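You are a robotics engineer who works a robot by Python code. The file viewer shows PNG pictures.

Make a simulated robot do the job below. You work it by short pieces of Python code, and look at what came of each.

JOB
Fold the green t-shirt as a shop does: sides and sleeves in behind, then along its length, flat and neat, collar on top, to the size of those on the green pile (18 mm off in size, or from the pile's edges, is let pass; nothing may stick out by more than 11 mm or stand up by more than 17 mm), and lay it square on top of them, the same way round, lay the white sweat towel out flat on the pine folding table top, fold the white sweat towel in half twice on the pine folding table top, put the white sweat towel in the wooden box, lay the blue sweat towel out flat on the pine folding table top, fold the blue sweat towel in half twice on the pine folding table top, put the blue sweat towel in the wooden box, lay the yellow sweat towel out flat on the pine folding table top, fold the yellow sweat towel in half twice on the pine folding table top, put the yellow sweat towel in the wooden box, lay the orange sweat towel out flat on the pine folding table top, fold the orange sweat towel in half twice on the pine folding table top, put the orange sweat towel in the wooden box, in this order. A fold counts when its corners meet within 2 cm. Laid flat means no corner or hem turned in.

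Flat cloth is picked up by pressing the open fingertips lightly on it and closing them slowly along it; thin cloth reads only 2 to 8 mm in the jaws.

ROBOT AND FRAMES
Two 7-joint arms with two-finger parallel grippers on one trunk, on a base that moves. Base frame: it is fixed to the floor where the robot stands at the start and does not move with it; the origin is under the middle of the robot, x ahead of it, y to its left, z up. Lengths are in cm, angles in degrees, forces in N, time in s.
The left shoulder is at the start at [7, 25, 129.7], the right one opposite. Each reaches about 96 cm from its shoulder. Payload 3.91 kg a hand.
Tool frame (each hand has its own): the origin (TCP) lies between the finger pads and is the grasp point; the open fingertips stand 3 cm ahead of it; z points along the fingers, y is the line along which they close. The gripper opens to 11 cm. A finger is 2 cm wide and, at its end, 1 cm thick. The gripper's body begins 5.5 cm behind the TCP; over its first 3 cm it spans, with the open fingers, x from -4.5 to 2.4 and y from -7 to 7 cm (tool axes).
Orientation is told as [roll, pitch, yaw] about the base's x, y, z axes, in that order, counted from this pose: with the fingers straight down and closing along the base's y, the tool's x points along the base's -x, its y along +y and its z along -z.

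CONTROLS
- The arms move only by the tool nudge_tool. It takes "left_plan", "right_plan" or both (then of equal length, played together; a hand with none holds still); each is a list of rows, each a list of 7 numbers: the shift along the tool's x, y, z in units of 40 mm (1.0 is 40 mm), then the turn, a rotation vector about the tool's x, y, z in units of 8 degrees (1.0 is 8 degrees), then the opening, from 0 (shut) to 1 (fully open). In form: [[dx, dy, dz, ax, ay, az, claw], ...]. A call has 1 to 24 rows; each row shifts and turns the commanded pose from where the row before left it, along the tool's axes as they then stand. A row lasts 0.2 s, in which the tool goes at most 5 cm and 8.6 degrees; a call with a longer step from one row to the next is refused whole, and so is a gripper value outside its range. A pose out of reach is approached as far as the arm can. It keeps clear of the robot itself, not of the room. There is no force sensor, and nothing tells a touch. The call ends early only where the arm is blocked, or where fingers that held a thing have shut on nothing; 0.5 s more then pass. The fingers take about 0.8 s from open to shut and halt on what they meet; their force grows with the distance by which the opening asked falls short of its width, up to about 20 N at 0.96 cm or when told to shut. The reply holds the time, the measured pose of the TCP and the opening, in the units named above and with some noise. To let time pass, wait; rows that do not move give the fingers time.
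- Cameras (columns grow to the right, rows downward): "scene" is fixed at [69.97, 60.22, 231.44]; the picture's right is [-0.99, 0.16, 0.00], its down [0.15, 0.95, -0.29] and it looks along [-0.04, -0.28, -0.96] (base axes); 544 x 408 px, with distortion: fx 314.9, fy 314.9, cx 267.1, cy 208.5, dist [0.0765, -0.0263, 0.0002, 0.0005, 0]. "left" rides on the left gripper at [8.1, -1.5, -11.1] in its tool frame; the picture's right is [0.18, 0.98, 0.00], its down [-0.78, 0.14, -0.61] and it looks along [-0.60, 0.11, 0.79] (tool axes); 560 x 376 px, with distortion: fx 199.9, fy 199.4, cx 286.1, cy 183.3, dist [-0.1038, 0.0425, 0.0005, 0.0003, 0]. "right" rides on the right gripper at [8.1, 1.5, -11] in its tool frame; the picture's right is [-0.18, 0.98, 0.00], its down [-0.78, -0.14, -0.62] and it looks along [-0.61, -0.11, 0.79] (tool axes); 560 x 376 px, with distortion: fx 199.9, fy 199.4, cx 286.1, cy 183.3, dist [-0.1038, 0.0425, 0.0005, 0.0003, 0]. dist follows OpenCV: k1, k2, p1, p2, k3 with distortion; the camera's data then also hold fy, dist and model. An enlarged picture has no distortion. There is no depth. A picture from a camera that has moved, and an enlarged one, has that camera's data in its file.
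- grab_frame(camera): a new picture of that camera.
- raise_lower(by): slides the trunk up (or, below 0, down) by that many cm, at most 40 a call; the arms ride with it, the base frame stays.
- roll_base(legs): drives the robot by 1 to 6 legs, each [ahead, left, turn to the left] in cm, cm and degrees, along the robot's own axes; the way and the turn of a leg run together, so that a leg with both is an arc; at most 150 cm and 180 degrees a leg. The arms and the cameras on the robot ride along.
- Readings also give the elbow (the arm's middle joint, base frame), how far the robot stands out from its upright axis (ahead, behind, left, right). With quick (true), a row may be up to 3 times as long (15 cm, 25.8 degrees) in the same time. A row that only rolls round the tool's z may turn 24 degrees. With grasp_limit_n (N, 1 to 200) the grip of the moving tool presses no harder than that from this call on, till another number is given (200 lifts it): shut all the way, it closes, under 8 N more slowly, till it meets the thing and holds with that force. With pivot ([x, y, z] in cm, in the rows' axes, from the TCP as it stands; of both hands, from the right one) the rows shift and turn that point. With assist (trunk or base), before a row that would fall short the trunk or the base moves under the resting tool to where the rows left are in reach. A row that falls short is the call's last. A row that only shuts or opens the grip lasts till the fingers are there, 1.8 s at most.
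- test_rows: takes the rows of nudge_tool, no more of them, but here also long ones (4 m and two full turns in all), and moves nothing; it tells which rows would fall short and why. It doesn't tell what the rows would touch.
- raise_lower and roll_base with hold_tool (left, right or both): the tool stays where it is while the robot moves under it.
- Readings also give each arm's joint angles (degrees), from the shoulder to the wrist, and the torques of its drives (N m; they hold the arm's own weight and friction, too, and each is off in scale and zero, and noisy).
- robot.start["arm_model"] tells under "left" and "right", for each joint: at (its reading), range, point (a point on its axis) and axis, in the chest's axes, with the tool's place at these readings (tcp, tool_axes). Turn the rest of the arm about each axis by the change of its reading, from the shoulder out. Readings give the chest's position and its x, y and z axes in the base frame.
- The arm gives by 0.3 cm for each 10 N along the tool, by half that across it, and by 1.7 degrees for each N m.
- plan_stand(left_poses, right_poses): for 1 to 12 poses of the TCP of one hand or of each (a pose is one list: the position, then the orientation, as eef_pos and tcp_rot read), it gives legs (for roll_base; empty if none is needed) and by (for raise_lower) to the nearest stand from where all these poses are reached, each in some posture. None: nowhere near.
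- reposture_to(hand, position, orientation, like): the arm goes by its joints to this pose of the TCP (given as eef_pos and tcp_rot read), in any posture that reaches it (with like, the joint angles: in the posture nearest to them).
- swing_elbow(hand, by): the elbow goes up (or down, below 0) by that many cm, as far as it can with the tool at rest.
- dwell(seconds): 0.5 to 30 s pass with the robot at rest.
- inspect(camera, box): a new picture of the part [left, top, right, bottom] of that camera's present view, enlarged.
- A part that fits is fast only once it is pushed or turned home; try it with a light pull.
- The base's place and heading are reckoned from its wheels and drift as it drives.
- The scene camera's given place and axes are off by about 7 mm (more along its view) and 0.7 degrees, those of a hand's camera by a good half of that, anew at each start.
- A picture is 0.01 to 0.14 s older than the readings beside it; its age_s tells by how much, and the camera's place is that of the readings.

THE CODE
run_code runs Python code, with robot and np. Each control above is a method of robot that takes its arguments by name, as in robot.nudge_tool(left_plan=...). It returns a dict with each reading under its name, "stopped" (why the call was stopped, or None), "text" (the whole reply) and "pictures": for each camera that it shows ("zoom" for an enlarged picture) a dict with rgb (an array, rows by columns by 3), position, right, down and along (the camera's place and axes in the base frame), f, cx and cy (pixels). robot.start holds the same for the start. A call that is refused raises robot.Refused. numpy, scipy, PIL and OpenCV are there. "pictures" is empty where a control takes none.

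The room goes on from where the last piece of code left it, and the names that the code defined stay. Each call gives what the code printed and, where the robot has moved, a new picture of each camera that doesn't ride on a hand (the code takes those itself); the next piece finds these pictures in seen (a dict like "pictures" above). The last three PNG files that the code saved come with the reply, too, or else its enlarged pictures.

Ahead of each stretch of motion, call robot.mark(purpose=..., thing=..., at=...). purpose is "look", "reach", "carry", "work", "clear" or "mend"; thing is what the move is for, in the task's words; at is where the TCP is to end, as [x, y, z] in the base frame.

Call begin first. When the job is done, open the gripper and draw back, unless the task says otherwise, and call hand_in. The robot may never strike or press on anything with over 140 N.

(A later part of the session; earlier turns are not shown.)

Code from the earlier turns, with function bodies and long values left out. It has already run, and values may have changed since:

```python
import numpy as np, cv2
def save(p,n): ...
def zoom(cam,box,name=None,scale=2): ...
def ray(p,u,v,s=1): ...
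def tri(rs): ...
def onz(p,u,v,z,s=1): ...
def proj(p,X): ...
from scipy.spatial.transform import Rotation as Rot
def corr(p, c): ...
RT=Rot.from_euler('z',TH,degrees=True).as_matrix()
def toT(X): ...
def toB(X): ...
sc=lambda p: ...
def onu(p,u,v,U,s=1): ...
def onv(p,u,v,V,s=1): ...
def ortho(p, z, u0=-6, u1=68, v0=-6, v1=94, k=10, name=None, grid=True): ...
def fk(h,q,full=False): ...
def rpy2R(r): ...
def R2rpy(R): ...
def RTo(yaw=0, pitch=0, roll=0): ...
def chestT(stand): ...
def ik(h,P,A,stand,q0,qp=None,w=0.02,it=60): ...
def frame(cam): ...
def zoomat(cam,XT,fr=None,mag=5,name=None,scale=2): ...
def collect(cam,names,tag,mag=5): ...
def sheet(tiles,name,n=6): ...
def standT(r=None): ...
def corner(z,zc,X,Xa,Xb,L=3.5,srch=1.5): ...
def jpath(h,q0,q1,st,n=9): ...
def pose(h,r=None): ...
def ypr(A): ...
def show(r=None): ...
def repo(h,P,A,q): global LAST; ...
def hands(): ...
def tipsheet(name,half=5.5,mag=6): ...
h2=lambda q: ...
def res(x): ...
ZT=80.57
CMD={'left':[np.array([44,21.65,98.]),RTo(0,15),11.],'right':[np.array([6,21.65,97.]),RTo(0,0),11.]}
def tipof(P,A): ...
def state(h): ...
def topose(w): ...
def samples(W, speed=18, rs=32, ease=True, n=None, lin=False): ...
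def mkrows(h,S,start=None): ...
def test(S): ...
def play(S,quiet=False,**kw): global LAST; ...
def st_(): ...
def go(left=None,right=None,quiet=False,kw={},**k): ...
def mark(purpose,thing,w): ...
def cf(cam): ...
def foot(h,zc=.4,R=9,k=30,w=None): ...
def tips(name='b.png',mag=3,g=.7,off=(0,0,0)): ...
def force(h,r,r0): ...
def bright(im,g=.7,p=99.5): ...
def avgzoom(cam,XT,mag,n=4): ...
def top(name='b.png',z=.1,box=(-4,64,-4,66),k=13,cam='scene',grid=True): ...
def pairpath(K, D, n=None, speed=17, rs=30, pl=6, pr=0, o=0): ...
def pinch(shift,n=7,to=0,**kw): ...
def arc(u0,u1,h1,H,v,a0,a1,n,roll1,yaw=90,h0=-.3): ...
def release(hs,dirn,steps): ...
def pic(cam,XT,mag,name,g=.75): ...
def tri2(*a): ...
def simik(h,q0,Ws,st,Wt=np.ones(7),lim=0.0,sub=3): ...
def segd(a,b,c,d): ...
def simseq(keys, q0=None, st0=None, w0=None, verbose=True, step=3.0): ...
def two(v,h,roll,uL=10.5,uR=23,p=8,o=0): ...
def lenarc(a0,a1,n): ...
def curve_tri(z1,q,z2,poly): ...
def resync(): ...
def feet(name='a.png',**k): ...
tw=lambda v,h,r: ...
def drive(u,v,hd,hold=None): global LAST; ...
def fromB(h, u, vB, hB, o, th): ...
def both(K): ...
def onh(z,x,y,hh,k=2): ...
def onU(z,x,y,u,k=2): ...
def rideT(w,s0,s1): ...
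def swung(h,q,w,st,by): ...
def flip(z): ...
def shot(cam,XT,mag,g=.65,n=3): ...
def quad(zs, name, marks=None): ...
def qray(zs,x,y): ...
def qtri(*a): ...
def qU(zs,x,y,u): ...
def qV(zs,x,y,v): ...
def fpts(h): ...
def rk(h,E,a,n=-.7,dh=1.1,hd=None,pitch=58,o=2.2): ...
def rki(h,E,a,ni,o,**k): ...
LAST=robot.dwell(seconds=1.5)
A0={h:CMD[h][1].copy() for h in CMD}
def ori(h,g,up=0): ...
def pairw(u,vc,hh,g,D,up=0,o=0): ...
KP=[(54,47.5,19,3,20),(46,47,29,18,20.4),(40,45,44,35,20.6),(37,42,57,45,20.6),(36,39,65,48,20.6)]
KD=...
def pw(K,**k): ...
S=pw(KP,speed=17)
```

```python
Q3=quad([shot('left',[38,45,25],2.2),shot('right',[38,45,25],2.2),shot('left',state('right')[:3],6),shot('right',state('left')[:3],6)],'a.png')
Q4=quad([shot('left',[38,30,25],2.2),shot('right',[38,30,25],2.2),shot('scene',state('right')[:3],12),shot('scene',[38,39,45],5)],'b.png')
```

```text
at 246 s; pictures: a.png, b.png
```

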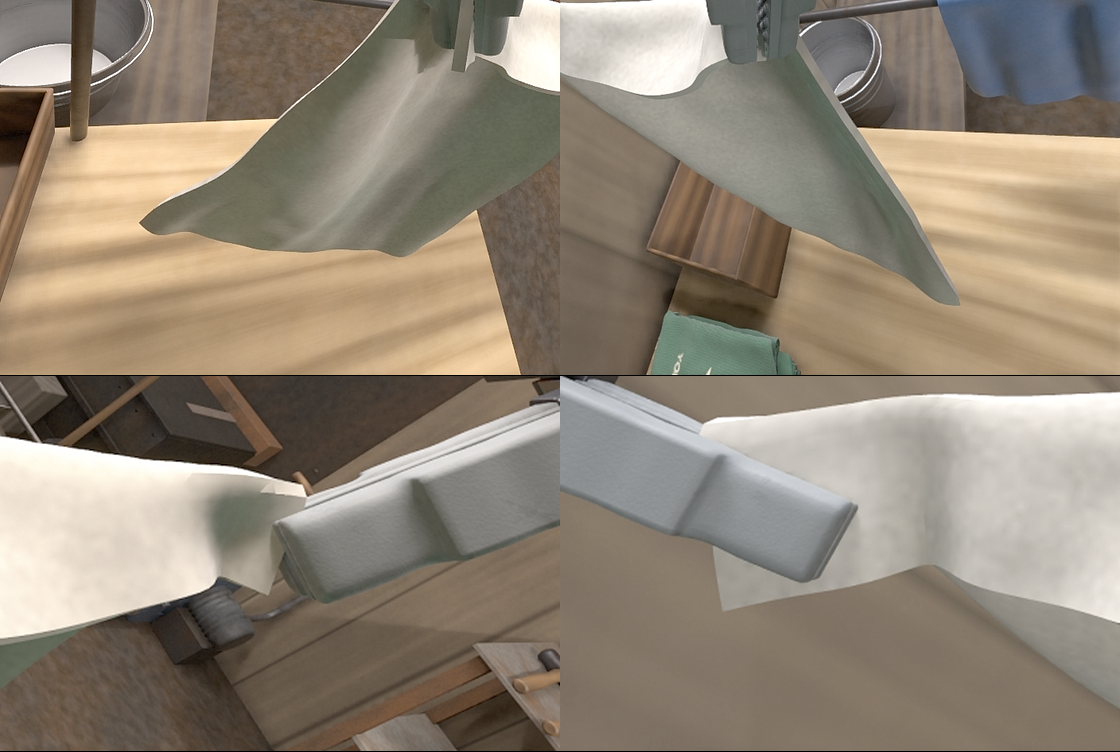

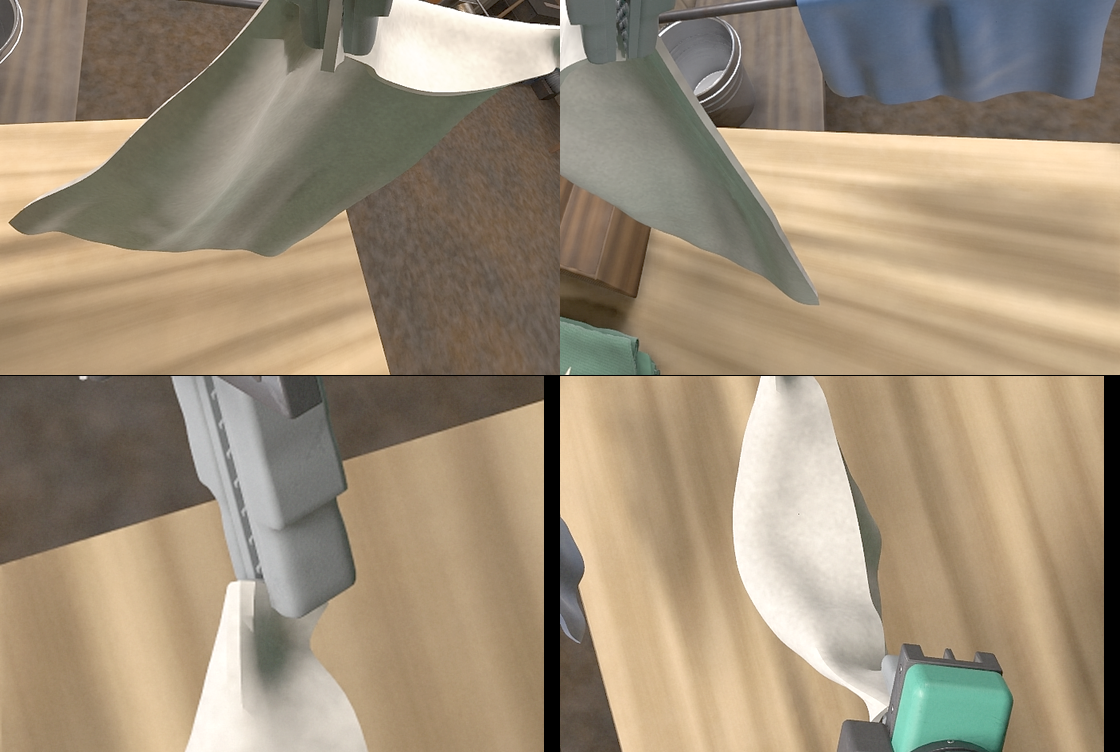

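```python
print(qtri((Q3,(403,256)),(Q3,(957,304))))
print([qV(Q3,140,222,v).tolist() for v in (48,50,52)])
print(st_())
```

```text
(array([33.99, 31.88, 25.19]), array([0.05, 0.05]))
[[92.68, 48.0, -164.92], [81.19, 50.0, -122.37], [69.7, 52.0, -79.83]]
t 240.9 chest z 129.62
  left tip [36.01 49.31 64.96] err [ 0.02  0.02 -0.05] [-21.8  15.9 -31.5] open 0.33 q [ 117   49  -80   68  129 -106   10] el [  6  71 143] tq [17.6 -6.2  9.  -1.   0.5  0.6  0.1]
  right tip [35.97 28.72 64.91] err [-0.03  0.02 -0.09] [21.6 16.1 31.1] open 0.26 q [117  10 -79  65 123 -82  38] el [ 17 -13 148] tq [23.6  2.5  9.2 -2.8  0.4  0.6  0.2]
None
at 246 s; pictures: none, as the robot has not moved
```

```python
K1=[(43,32,56,52,21.2),(49.5,26,44.5,54,21.5)]
mark('carry','white sweat towel',pairw(5.5,26,1,82,21.5,8)[0])
S=pw(K1,speed=12);print(test(S));play(S)
Q3=quad([shot('left',[50,26,12],1.8,n=1),shot('right',[50,26,12],1.8,n=1),shot('scene',[50,26,25],4,n=1),shot('left',state('right')[:3],4,n=1)],'a.png')
```

```text
left 15 rows, max step 2.3 0.7
right 15 rows, max step 2.3 0.7
every row is in reach
t 249.3 chest z 129.49
  left tip [49.6  36.73 44.55] err [ 0.09 -0.02  0.06] [-21.1  10.6 -33.2] open 0.33 q [ 99  32 -84  55 123 -91   3] el [ 16  62 135] tq [23.6 -1.4  9.7  0.2  0.6  0.3  0.1]
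  right tip [49.5  15.22 44.42] err [ 0.   -0.02 -0.07] [21.3 10.3 33.1] open 0.26 q [ 98  18 -83  55 120 -83  15] el [ 20 -18 136] tq [28.9 -0.3  9.3 -0.6  0.6  0.4  0.1]
at 251 s; pictures: scene, a.png
```

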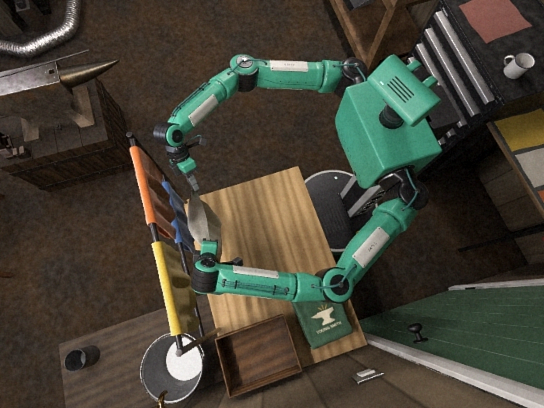

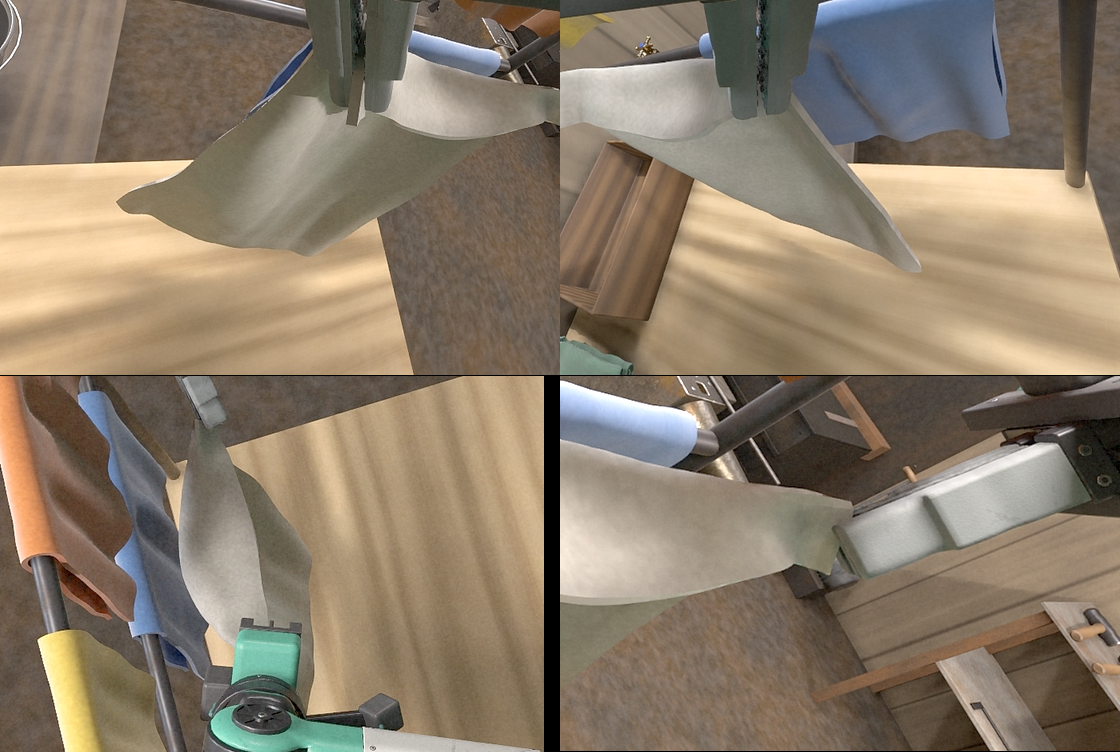

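```python
Q3=quad([shot('left',[50,26,8],2.2,n=1),shot('right',[50,22,8],2.2,n=1),shot('scene',[50,26,8],6,n=1)],'a.png')
print(LAST['t'])
```

```text
249.3
at 251 s; pictures: a.png
```

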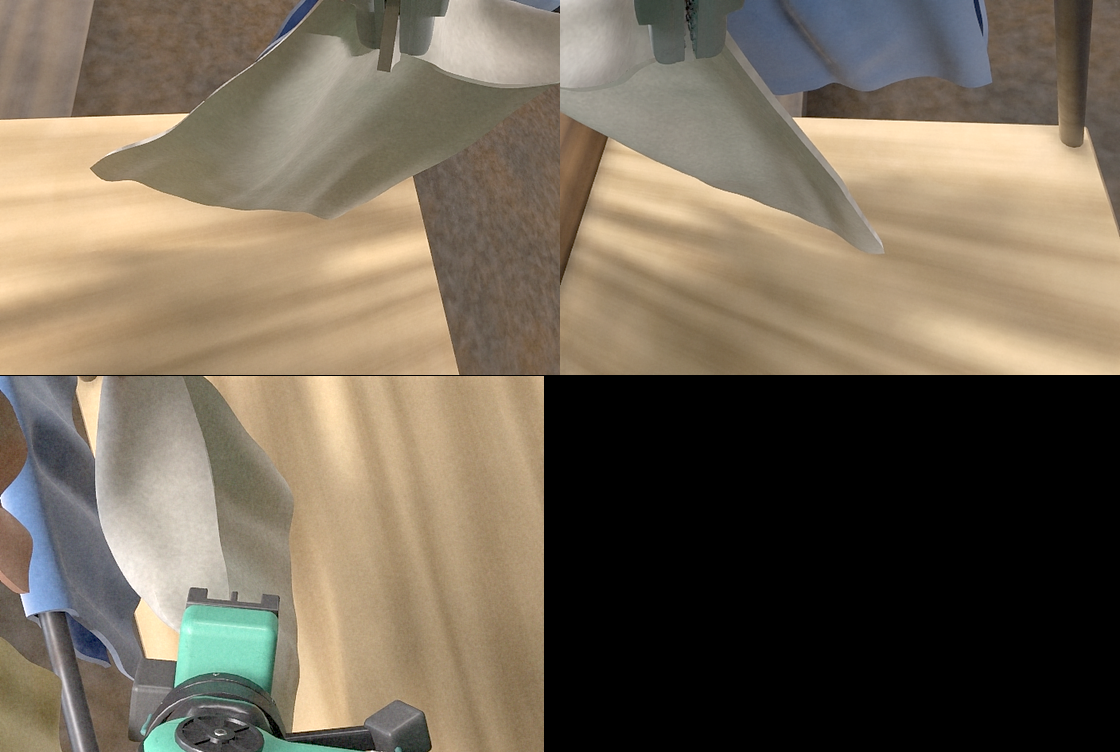

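```python
print(qtri((Q3,(330,218)),(Q3,(882,253))),qtri((Q3,(330,218)),(Q3,(882,253)),(Q3,(293,500))))
def qH(zs,x,y,hh):
    o,d=qray(zs,x,y);o=toT(o);d=d@RT;return (o+d*(ZT+hh-o[2])/d[2]-[0,0,ZT]).round(2)
print([qH(Q3,92,168,hh) for hh in (2,4,6)],[qH(Q3,200,205,hh) for hh in (4,)],[qH(Q3,297,700,hh) for hh in (4,)])
```

```text
(array([47.43, 18.46,  4.36]), array([0.09, 0.09])) (array([47.26, 18.59,  4.23]), array([0.31, 0.13, 0.43]))
[array([56.03, 43.21,  2.  ]), array([55.52, 43.34,  4.  ]), array([55.01, 43.47,  6.  ])] [array([50.96, 33.28,  4.  ])] [array([50.86, 34.26,  4.  ])]
at 251 s; pictures: none, as the robot has not moved
```

```python
def wp(h,p,g,up=0,o=0): return [*p,*ori(h,g,up),o]
PL=[((48.5,36.3,42.5),54),((43,36.3,38.3),58),((25,36.3,20),70,3)]
PR=[((52,15.1,41),54),((46,15,37),58),((27.5,15,19.3),70,3)]
S=samples({'left':[wp('left',*a) for a in PL],'right':[wp('right',*a) for a in PR]},speed=13);print(test(S));play(S)
top('b.png')
Q3=quad([shot('left',[42,28,1],1.6,n=1),shot('right',[42,24,1],1.6,n=1)],'a.png')
```

```text
left 17 rows, max step 2.7 1.8
right 17 rows, max step 3.0 1.8
every row is in reach
t 255.8 chest z 129.64
  left tip [24.98 36.25 20.07] err [-0.02 -0.05  0.07] [-20.8  -5.5 -36.3] open 0.33 q [ 81  55 -95 104 118 -69  20] el [  5  74 126] tq [16.1  2.1 11.4  1.9  0.6  0.2  0.2]
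  right tip [27.54 14.95 19.25] err [ 0.05 -0.04 -0.05] [20.8 -5.7 36.1] open 0.26 q [ 80  34 -94  98 113 -62  35] el [ 16 -29 124] tq [22.6  0.5 11.1  1.3  0.6  0.4  0.1]
at 256 s; pictures: scene, b.png, a.png
```

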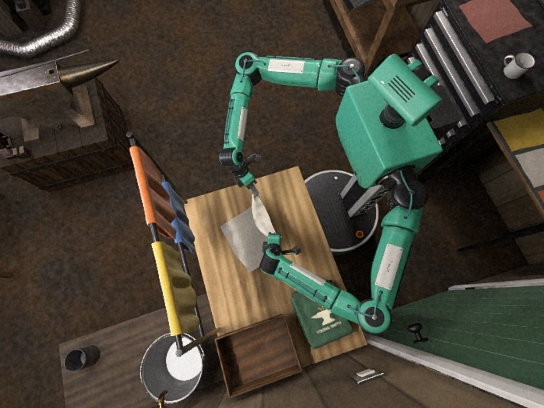

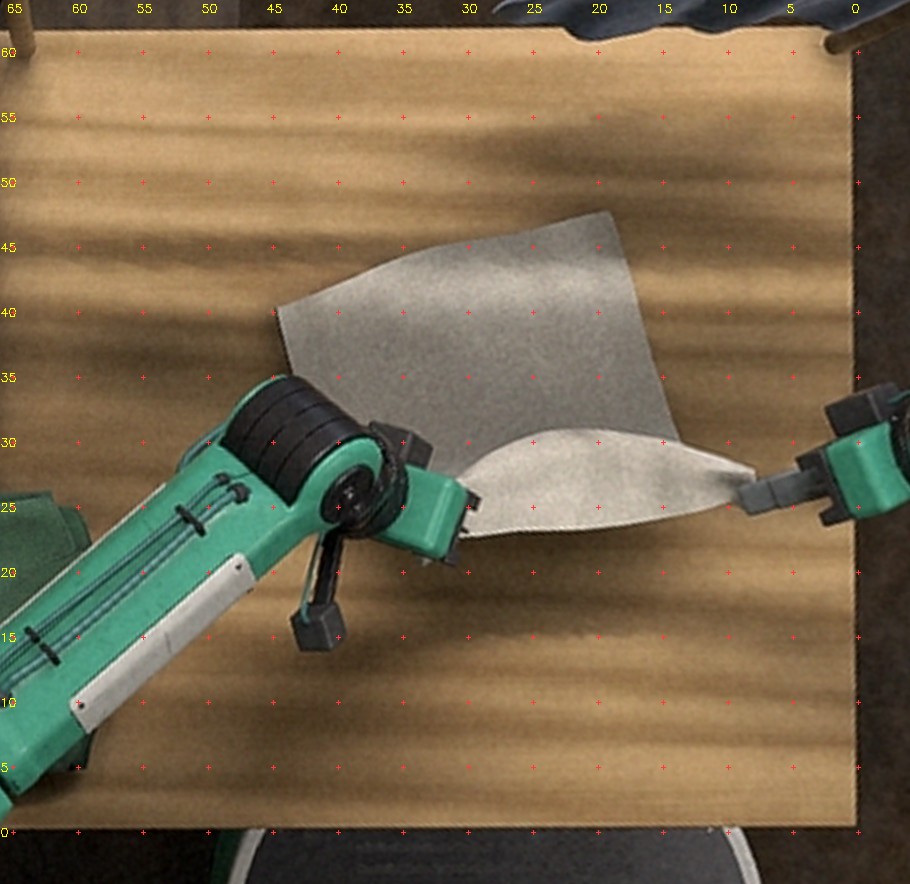

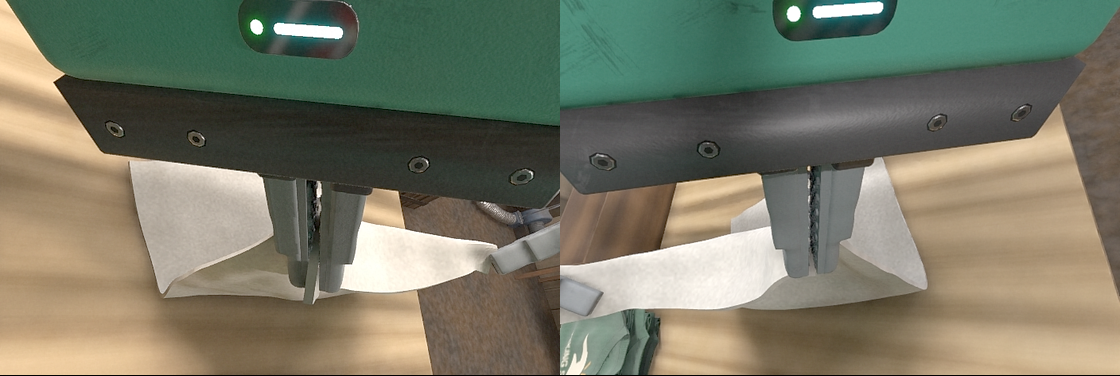

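```python
print([qH(Q4,10,222,hh) for hh in (23,25,27)],[qH(Q4,x,y,25) for x,y in ((75,238),(150,250),(230,252),(275,256))])
```

```text
[array([41.92, 56.79, 23.  ]), array([41.38, 56.88, 25.  ]), array([40.84, 56.98, 27.  ])] [array([39.21, 51.67, 25.  ]), array([37.  , 45.02, 25.  ]), array([35.27, 36.74, 25.  ]), array([33.88, 31.44, 25.  ])]
at 256 s; pictures: none, as the robot has not moved
```

```python
mark('mend','white sweat towel',wp('left',(51,34.3,43),50))
PL=[((36,36,32),62,0),((43,35.5,39.5),56,-3),((47,35,42.5),53,-5),((51,34.3,43),50,-6)]
PR=[((38,14.7,31.5),62,0),((44,14.1,39.5),56,-3),((47.5,13.5,43),53,-5),((51.5,12.8,44),50,-6)]
S=samples({'left':[wp('left',*a) for a in PL],'right':[wp('right',*a) for a in PR]},speed=11);print(test(S));play(S)
LAST=robot.dwell(seconds=2)
Q3=quad([shot('left',[51,26,8],2,n=1),shot('right',[51,22,8],2,n=1),shot('scene',[51,26,15],5,n=1),shot('left',state('right')[:3],4,n=1)],'a.png')
```

```text
left 19 rows, max step 2.2 1.6
right 19 rows, max step 2.2 1.6
every row is in reach
t 260.4 chest z 129.54
  left tip [51.04 34.31 43.11] err [0.04 0.01 0.1 ] [-19.9  16.4 -37.8] open 0.33 q [ 96  32 -82  56 125 -84   0] el [ 16  62 133] tq [23.1 -0.7 10.6  1.2  0.6  0.6 -0.1]
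  right tip [51.47 12.78 43.97] err [-0.02 -0.01 -0.02] [20.1 16.2 37.5] open 0.26 q [ 96  21 -80  56 120 -79  10] el [ 20 -21 134] tq [28.7 -0.9  9.1 -0.4  0.6  0.3 -0.1]
at 264 s; pictures: scene, a.png
```

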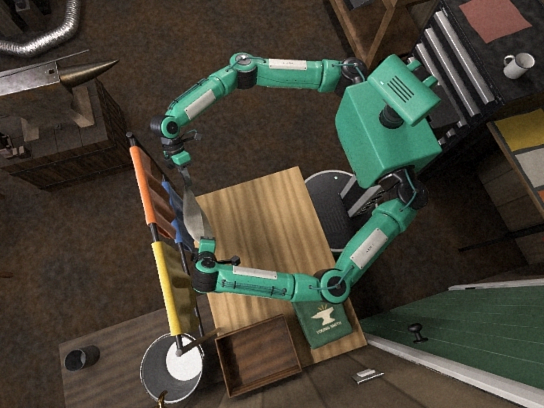

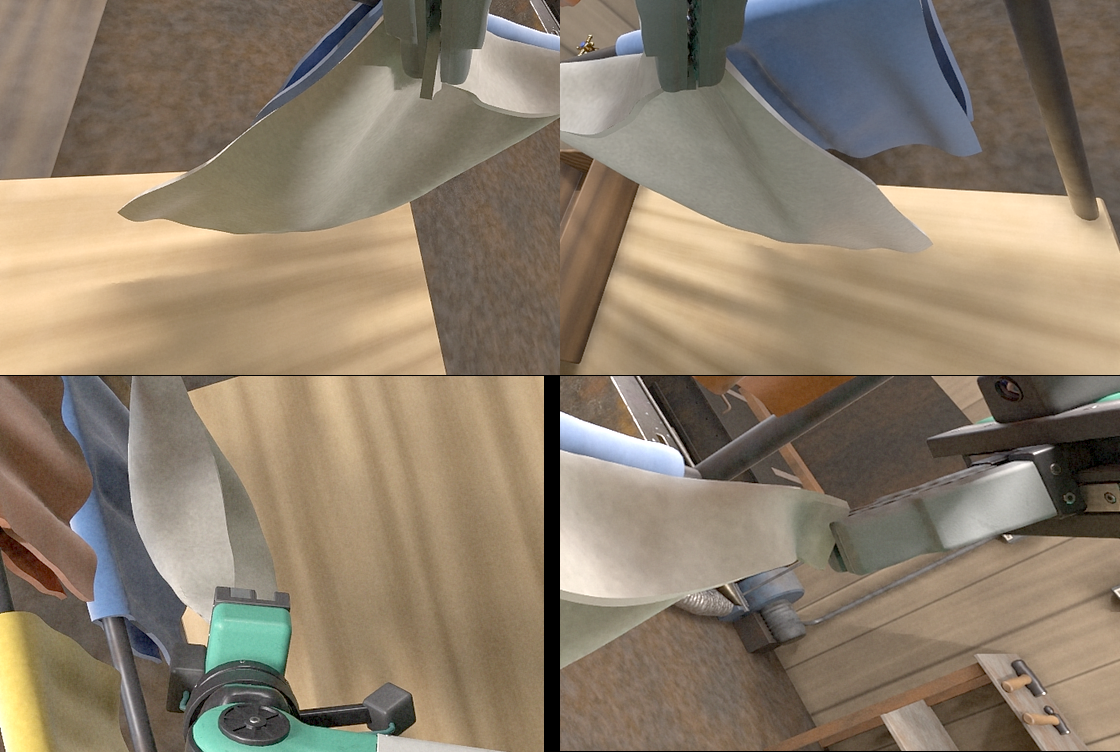

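```python
for hh in (2,3.5): print([qH(Q3,x,y,hh).tolist() for x,y in ((119,212),(165,220),(250,233),(350,225),(932,244),(900,250),(800,243))])
print(qtri((Q3,(300,232)),(Q3,(800,243))))
```

```text
[[57.63, 39.55, 2.0], [56.48, 35.54, 2.0], [54.21, 26.95, 2.0], [53.55, 13.81, 2.0], [55.56, 14.38, 2.0], [54.53, 17.57, 2.0], [53.55, 29.45, 2.0]]
[[57.2, 39.72, 3.5], [56.09, 35.83, 3.5], [53.88, 27.5, 3.5], [53.24, 14.74, 3.5], [55.22, 14.02, 3.5], [54.22, 17.12, 3.5], [53.27, 28.64, 3.5]]
(array([51.93, 24.98, 10.33]), array([0.07, 0.07]))
at 264 s; pictures: none, as the robot has not moved
```

```python
mark('carry','white sweat towel',wp('left',(10,36.5,1.5),82,8))
PL=[((49.5,34.6,40),52,-5),((46,35,36),55,-4),((28,36,17.5),70,2),((14,36.6,4),80,7),((10.5,36.6,1.8),82,8)]
PR=[((50,13.1,40.5),52,-5),((46.5,13.5,36.5),55,-4),((28.5,14.5,17.5),70,2),((14.7,15.1,3.6),80,7),((11.3,15.1,1.4),82,8)]
S=samples({'left':[wp('left',*a) for a in PL],'right':[wp('right',*a) for a in PR]},speed=13);print(test(S));play(S)
top('b.png')
Q3=quad([shot('left',[13,33,1],2.2,n=1),shot('right',[13,18,1],2.2,n=1),shot('left',state('right')[:3],4,n=1),shot('right',state('left')[:3],4,n=1)],'a.png')
```

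```text
left 26 rows, max step 2.5 1.6
right 26 rows, max step 2.5 1.6
every row is in reach
t 269.9 chest z 129.55
  left tip [10.54 36.52  1.9 ] err [ 0.03 -0.07  0.1 ] [-19.3 -18.4 -35.7] open 0.33 q [  65   55 -106  108  108  -56   23] el [  3  74 119] tq [13.2  5.   8.7  5.2  0.6  0.1  0.1]
  right tip [11.29 15.03  1.38] err [-0.01 -0.06 -0.02] [ 19.6 -18.4  35.6] open 0.26 q [  65   33 -107  104  102  -49   44] el [ 13 -28 114] tq [18.6  1.6  8.9  4.4  0.6  0.2  0. ]
at 270 s; pictures: scene, b.png, a.png
```

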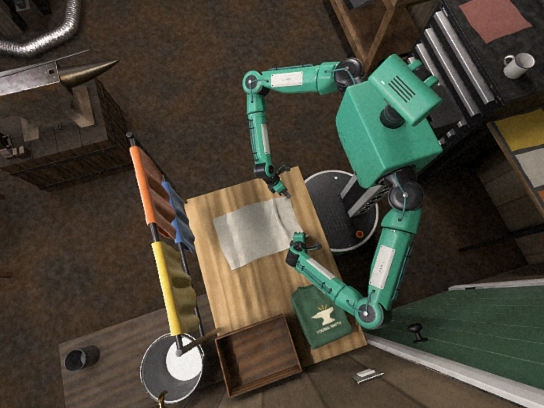

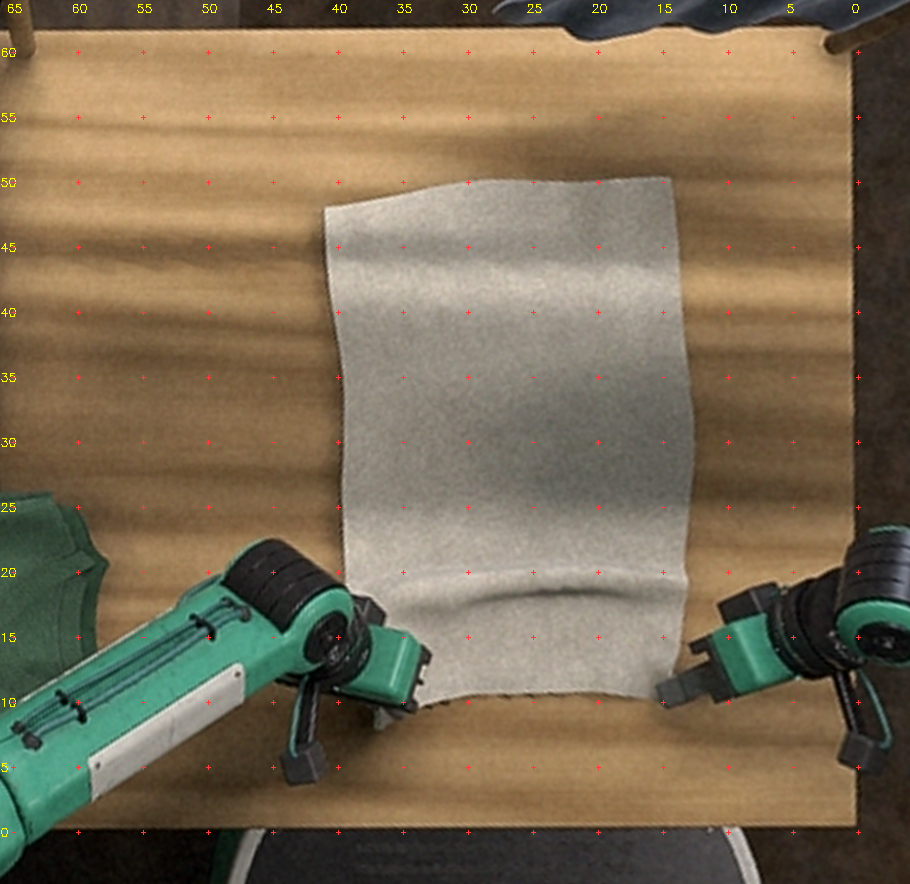

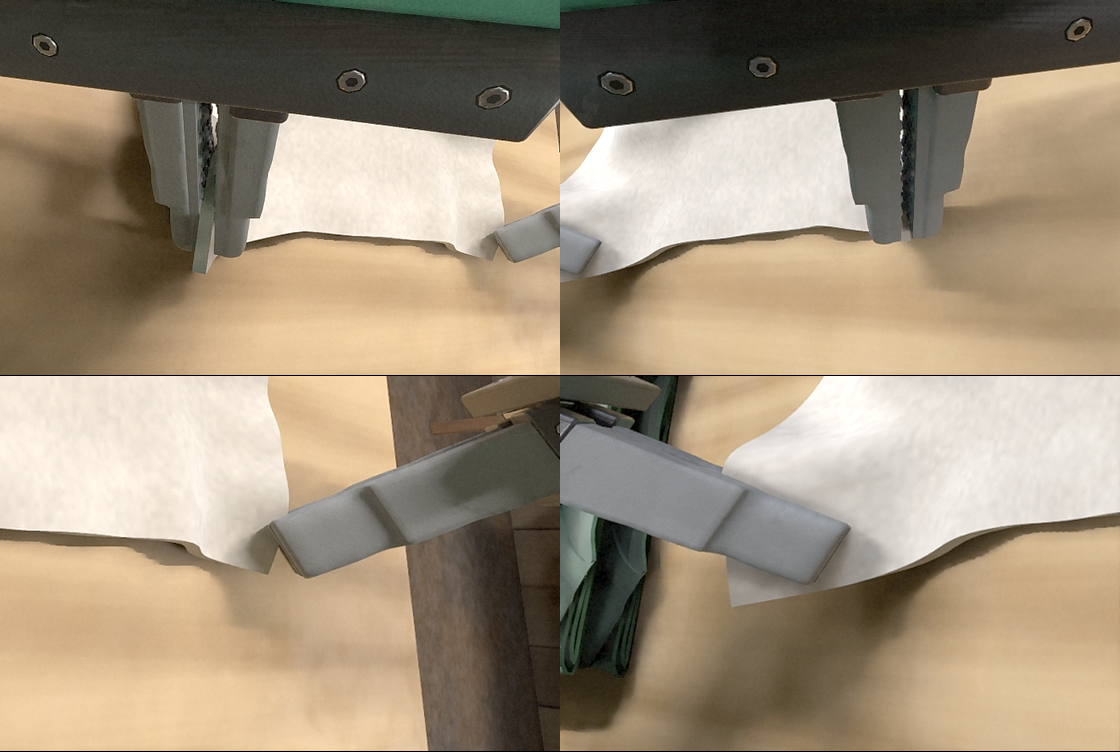

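```python
go(left=[wp('left',(7.2,36.9,1.3),80,8)],right=[wp('right',(6.5,14.4,.9),80,8)],speed=6)
top('b.png')
Q3=quad([shot('left',[9,33,1],2.2,n=1),shot('right',[9,18,1],2.2,n=1),shot('left',state('right')[:3],4,n=1),shot('right',state('left')[:3],4,n=1)],'a.png')
```

```text
t 271.8 chest z 129.55
  left tip [ 7.25 36.82  1.41] err [ 0.06 -0.06  0.1 ] [-19.3 -16.9 -35.3] open 0.33 q [  63   58 -108  113  103  -53   25] el [  1  75 119] tq [12.8  4.8  8.2  5.4  0.6  0.   0.1]
  right tip [ 6.53 14.29  0.88] err [ 0.04 -0.1  -0.02] [ 19.4 -17.   35. ] open 0.26 q [  64   36 -110  111   93  -45   51] el [ 12 -30 114] tq [16.   1.   7.4  4.4  0.6  0.   0.1]
at 272 s; pictures: scene, b.png, a.png
```

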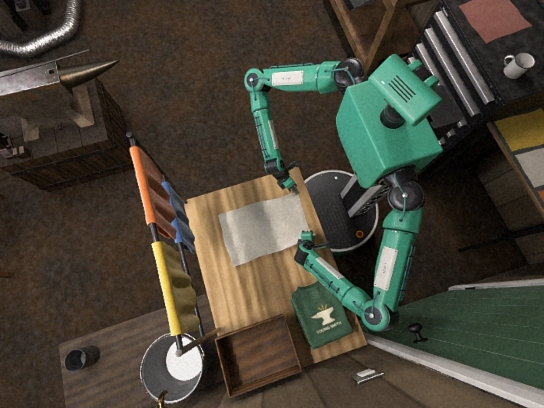

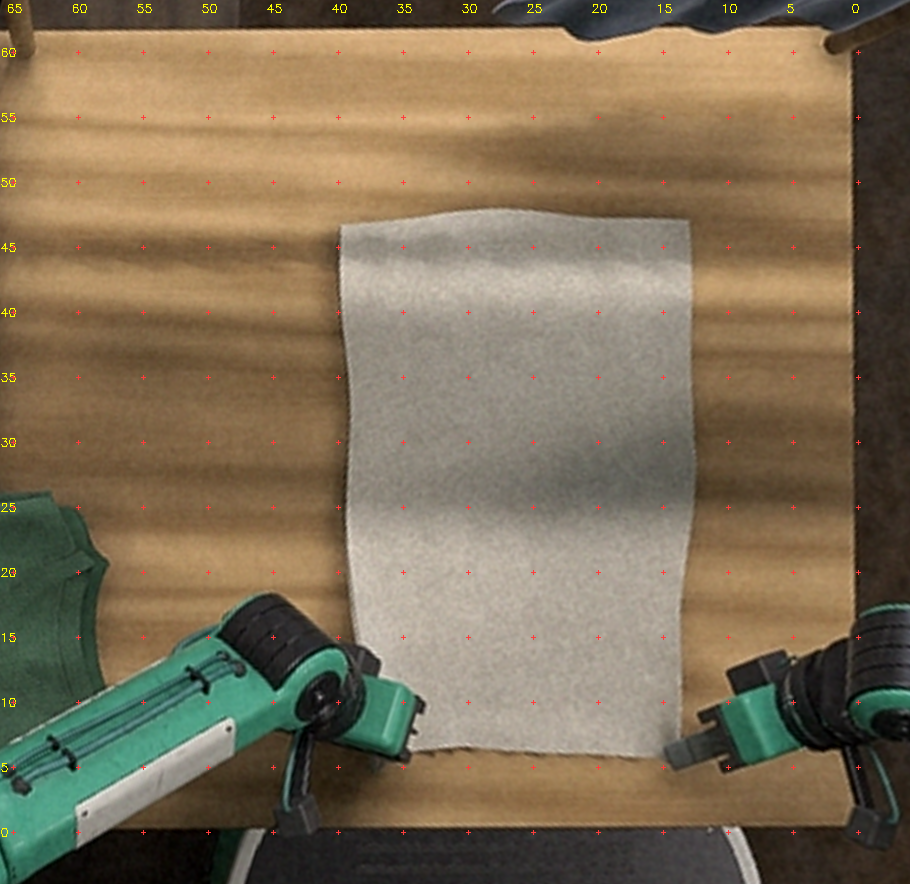

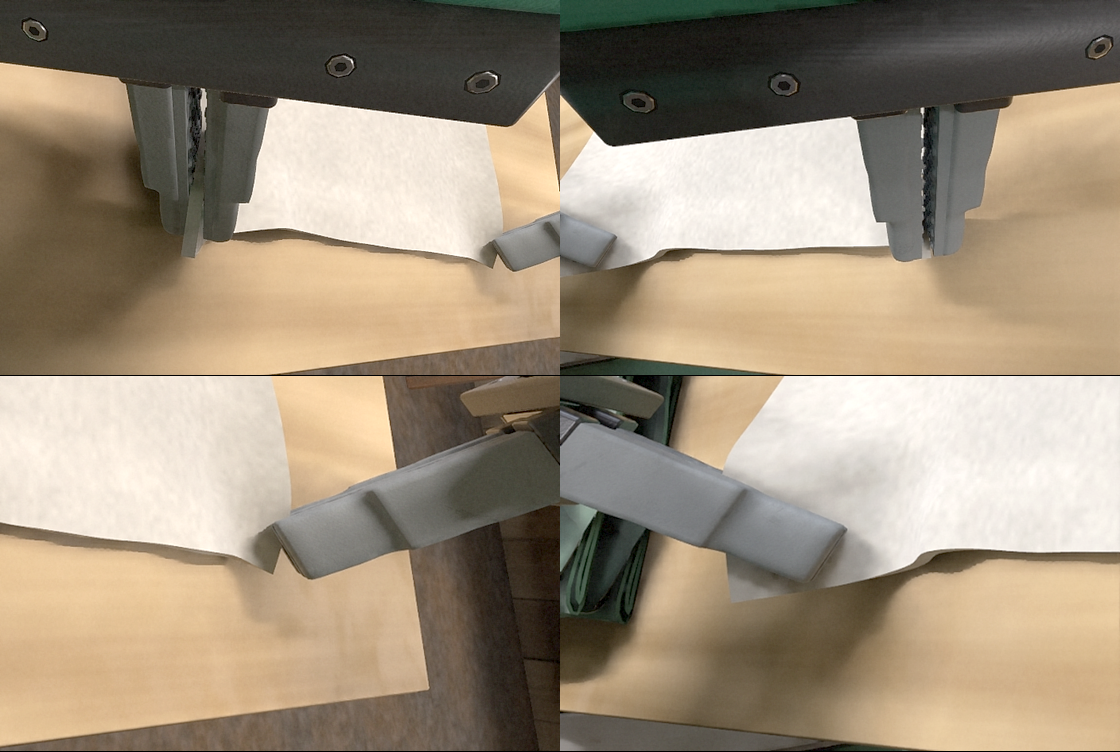

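```python
def letgo(out=4.5,up=6,o=2.2,fwd=0,hs=('left','right')):
    W={}
    for h in hs:
        w=state(h);A=CMD[h][1];y=A[:,1]*np.sign(A[2,1]);hz=-np.r_[y[:2],0]/np.linalg.norm(y[:2])
        p1=w[:3]+y*o/2*.5;p2=w[:3]+y*o/2
        W[h]=np.array([np.r_[p1+hz*.1,w[3:6],o*.5],np.r_[p2+hz*.3,w[3:6],o],np.r_[p2+hz*.7,w[3:6],o],np.r_[p2+hz*out*.35,w[3:6],o],np.r_[p2+hz*out*.6,w[3:6],o],np.r_[p2+hz*out*.85+[0,0,.2],w[3:6],o],np.r_[p2+hz*(out*1.05)+[fwd*.1,0,up*.2],w[3:6],o],np.r_[p2+hz*(out*1.2)+[fwd*.5,0,up*.6],w[3:6],o],np.r_[p2+hz*(out*1.3)+[fwd,0,up],w[3:6],o]])
    return W
S=letgo();mark('clear','white sweat towel',S['left'][-1]);print(np.round(S['left'][:,:3],1));play(S)
top('b.png')
Q3=quad([shot('left',[8,35,0],2.6,n=1),shot('right',[8,16,0],2.6,n=1),shot('left',[8,16,0],4,n=1),shot('right',[8,36,0],4,n=1)],'a.png')
```

```text
[[ 7.1 36.5  1.6]
 [ 7.1 36.3  1.9]
 [ 7.2 36.7  1.9]
 [ 7.3 37.5  1.9]
 [ 7.4 38.7  1.9]
 [ 7.6 39.8  2.1]
 [ 7.7 40.7  3.1]
 [ 7.8 41.3  5.5]
 [ 7.9 41.8  7.9]]
t 274.2 chest z 129.55
  left tip [ 7.9  41.71  7.97] err [ 0.   -0.05  0.06] [-19.3 -16.4 -35.3] open 2.22 q [  69   68 -105  118  108  -60   21] el [ -3  78 123] tq [10.5  4.9  8.7  4.4  0.6 -0.1  0. ]
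  right tip [7.24 9.43 7.5 ] err [ 0.05 -0.08  0.  ] [ 19.3 -16.7  34.7] open 2.16 q [  71   45 -109  120   98  -49   49] el [ 10 -35 119] tq [16.1  1.8  8.4  4.3  0.5  0.3 -0. ]
at 274 s; pictures: scene, b.png, a.png
```

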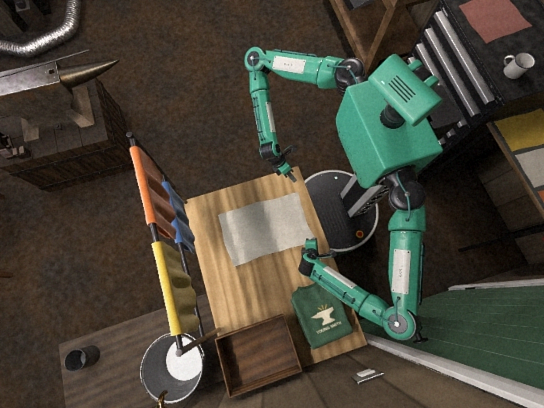

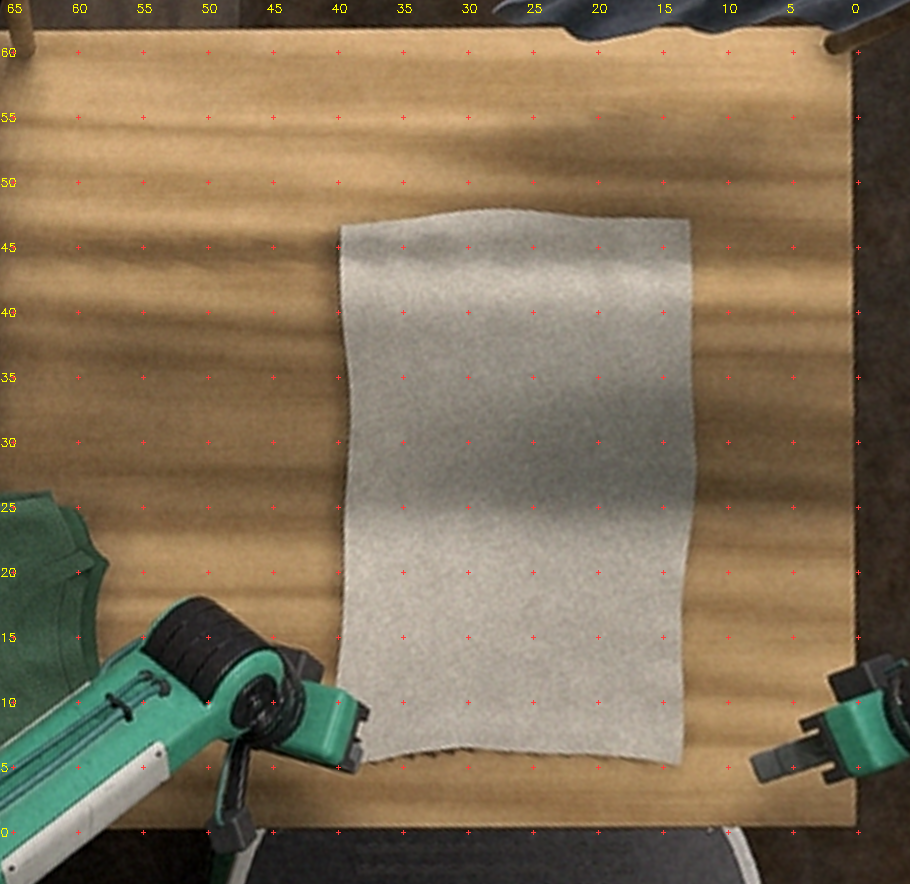

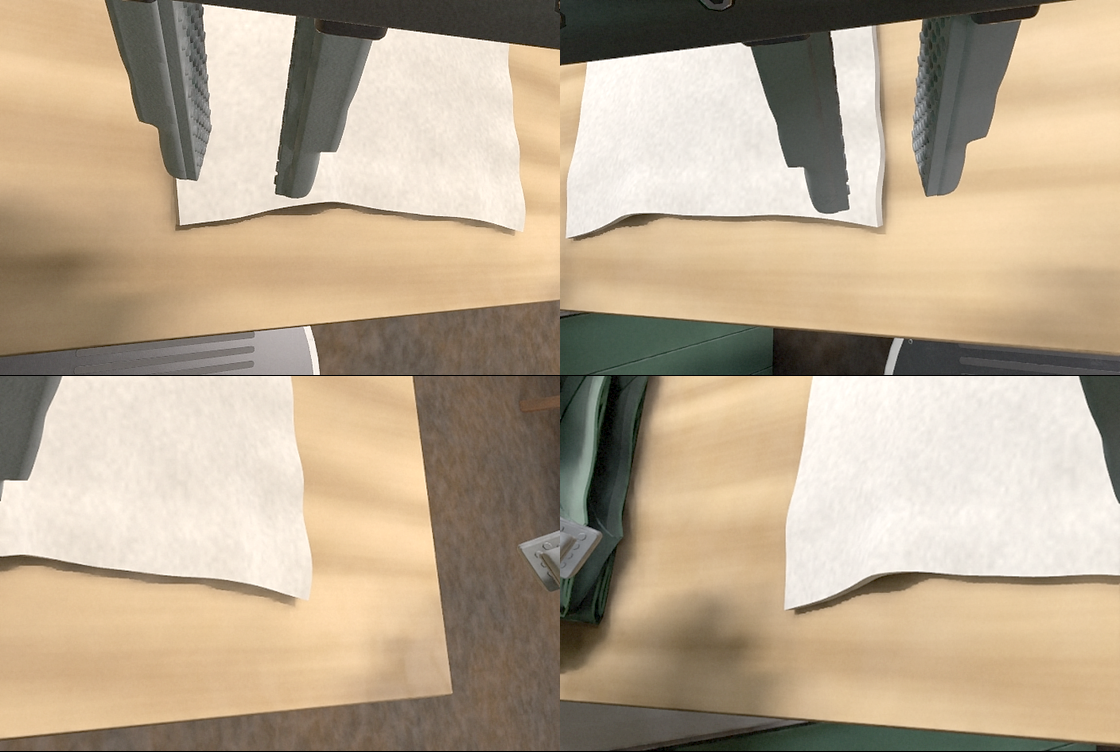

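```python
KF=[('way',[26,41,10,-55,0,-15,3],[26,12,10,55,0,15,3],None),('hover',[44.8,38.7,4,-90,2,0,3],[45.3,14.7,4,90,2,0,3],None),('down',[44.8,38.7,-.2,-90,2,0,3],[45.3,14.7,-.2,90,2,0,3],None),
('top',[27,38.7,14,-90,2,15,0],[27,14.7,14,90,2,-15,0],None),('end',[9,38.7,1.5,-90,2,36,0],[9,14.7,1.5,90,2,-36,0],None),('out',[3,38.7,3,-90,2,36,3],[3,14.7,3,90,2,-36,3],None),
('f2way',[8,44,8,-45,2,10,3],[16,25,10,60,2,-10,3],None),('f2',[7.5,38,0,0,2,0,3],[24,38,0,0,2,0,3],None)]
simseq(KF,step=2);
S=samples({'left':[k[1] for k in KF[:6]],'right':[k[2] for k in KF[:6]]});print(test(S))
```

```text
way      err  0.0 gap  36 Lelv  78 L [  79   50 -102  102   94  -72   -6] [  8  71 124] R [  82   27 -106   97   95  -67   13] [ 19 -24 124]
hover    err  0.0 gap  26 Lelv  71 L [  76   28 -102   66   88  -67  -52] [ 17  59 121] R [  77    7 -106   54   91  -67  -41] [ 21 -11 120]
down     err  0.0 gap  26 Lelv  59 L [  72   26 -102   61   87  -64  -54] [ 17  58 118] R [  73    4 -107   48   91  -64  -44] [ 21  -9 118]
top      err  0.0 gap  25 Lelv  72 L [  84   52 -107  121   61  -68  -14] [  8  72 127] R [  91   21 -113  111   66  -68    8] [ 21 -20 130]
end      err  0.0 gap  25 Lelv  74 L [  53   54 -122  135  -10  -78   21] [  1  73 114] R [  69    7 -132  124   18  -95   49] [ 19 -11 114]
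out      err  0.4 gap  25 Lelv  74 L [  47   54 -125  141  -18  -86   22] [ -1  74 112] R [  64    3 -133  129   18 -105   53] [ 18  -9 111]
f2way    err  0.3 gap  17 Lelv  77 L [ 57  64 -98 141  42 -83  38] [ -2  77 119] R [ 68   6 -97 107  57 -94  44] [ 19 -10 114]
f2       err  0.0 gap  14 Lelv  77 L [ 44  54 -92 129  42 -78  80] [ -1  73 112] R [ 55 -12 -87  64  53 -84  78] [ 14   2 107]
left 31 rows, max step 4.8 8.3
right 31 rows, max step 4.9 8.3
every row is in reach
at 274 s; pictures: scene
```

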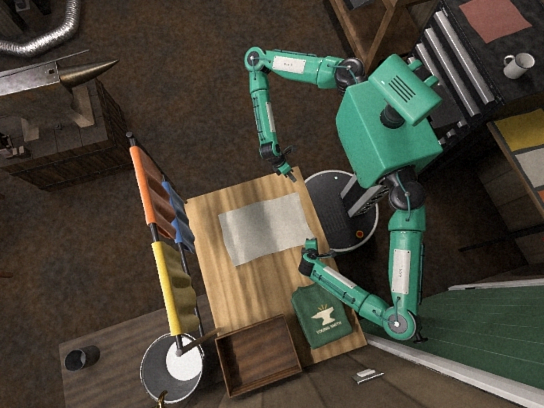

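```python
mark('reach','white sweat towel',KF[2][1])
go(left=[KF[0][1],[44.8,38.7,3,-90,2,0,3]],right=[KF[0][2],[45.3,14.7,3,90,2,0,3]],speed=18,rs=34)
feet('a.png',zc=0.)
top('b.png',z=0)
```

```text
t 277.7 chest z 129.55
  left tip [44.89 38.63  3.14] err [ 0.1  -0.06  0.14] [-90.1   2.3  -0.1] open 2.84 q [  76   28 -102   65   88  -66  -52] el [ 17  59 120] tq [21.8  1.  10.   0.5 -0.2  0.1  0.1]
  right tip [45.28 14.66  2.97] err [-0.02 -0.03 -0.03] [89.8  1.9  0. ] open 2.97 q [  77    7 -106   54   91  -66  -41] el [ 21 -11 120] tq [27.6 -0.7  8.   0.1  0.1  0.2  0.1]
at 278 s; pictures: scene, a.png, b.png
```

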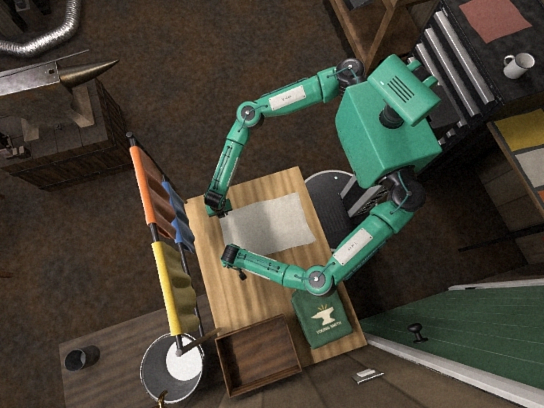

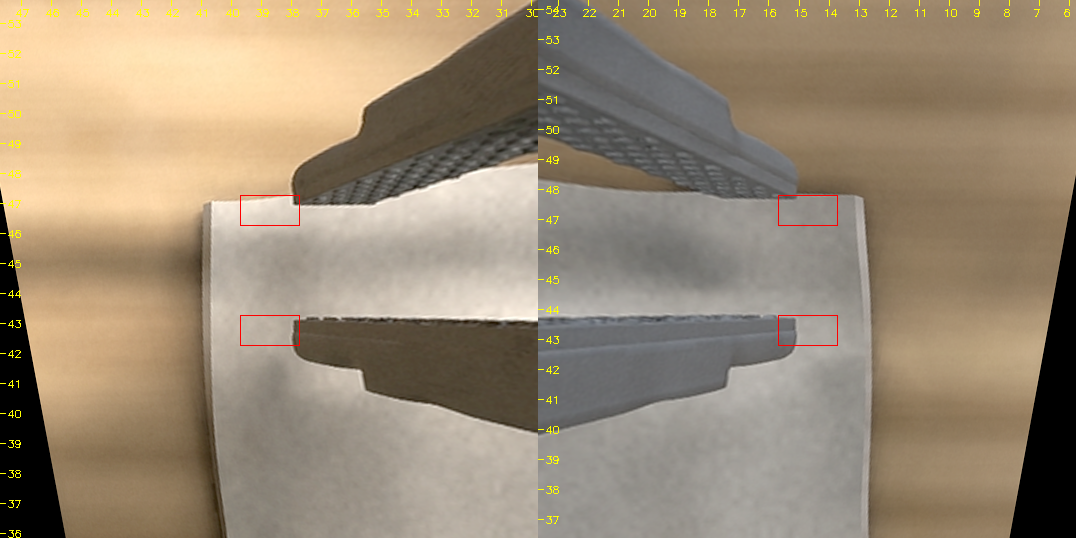

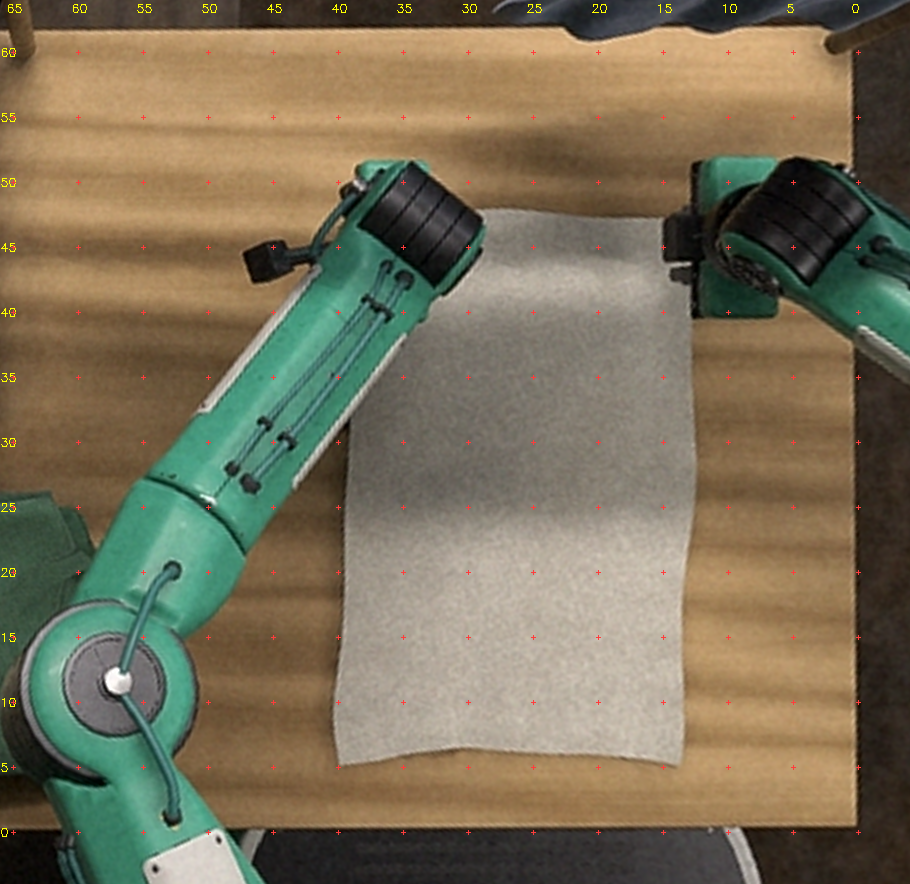

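```python
r0=LAST
go(left=[[44.85,39.25,-.25,-90,1,0,3]],right=[[45.5,14.6,-.2,90,1,0,3]],speed=5)
print([round(force(h,LAST,r0),1) for h in('left','right')])
Q3=quad([shot('left',[45,39.2,0],4,n=1),shot('right',[45.5,14.6,0],4,n=1)],'a.png')
```

```text
t 279.4 chest z 129.56
  left tip [44.93 39.15 -0.09] err [ 0.07 -0.1   0.16] [-90.1   1.    0.1] open 2.84 q [  73   26 -102   62   86  -64  -53] el [ 17  58 118] tq [21.4  1.2  8.5  1.  -0.1  0.   0.1]
  right tip [45.51 14.53 -0.19] err [ 0.01 -0.08  0.01] [90.2  1.1 -0.1] open 2.97 q [  74    5 -106   49   89  -65  -44] el [ 20  -9 118] tq [26.7 -1.   7.2 -0.5  0.   0.   0.1]
[np.float64(1.5), np.float64(1.7)]
at 279 s; pictures: scene, a.png
```

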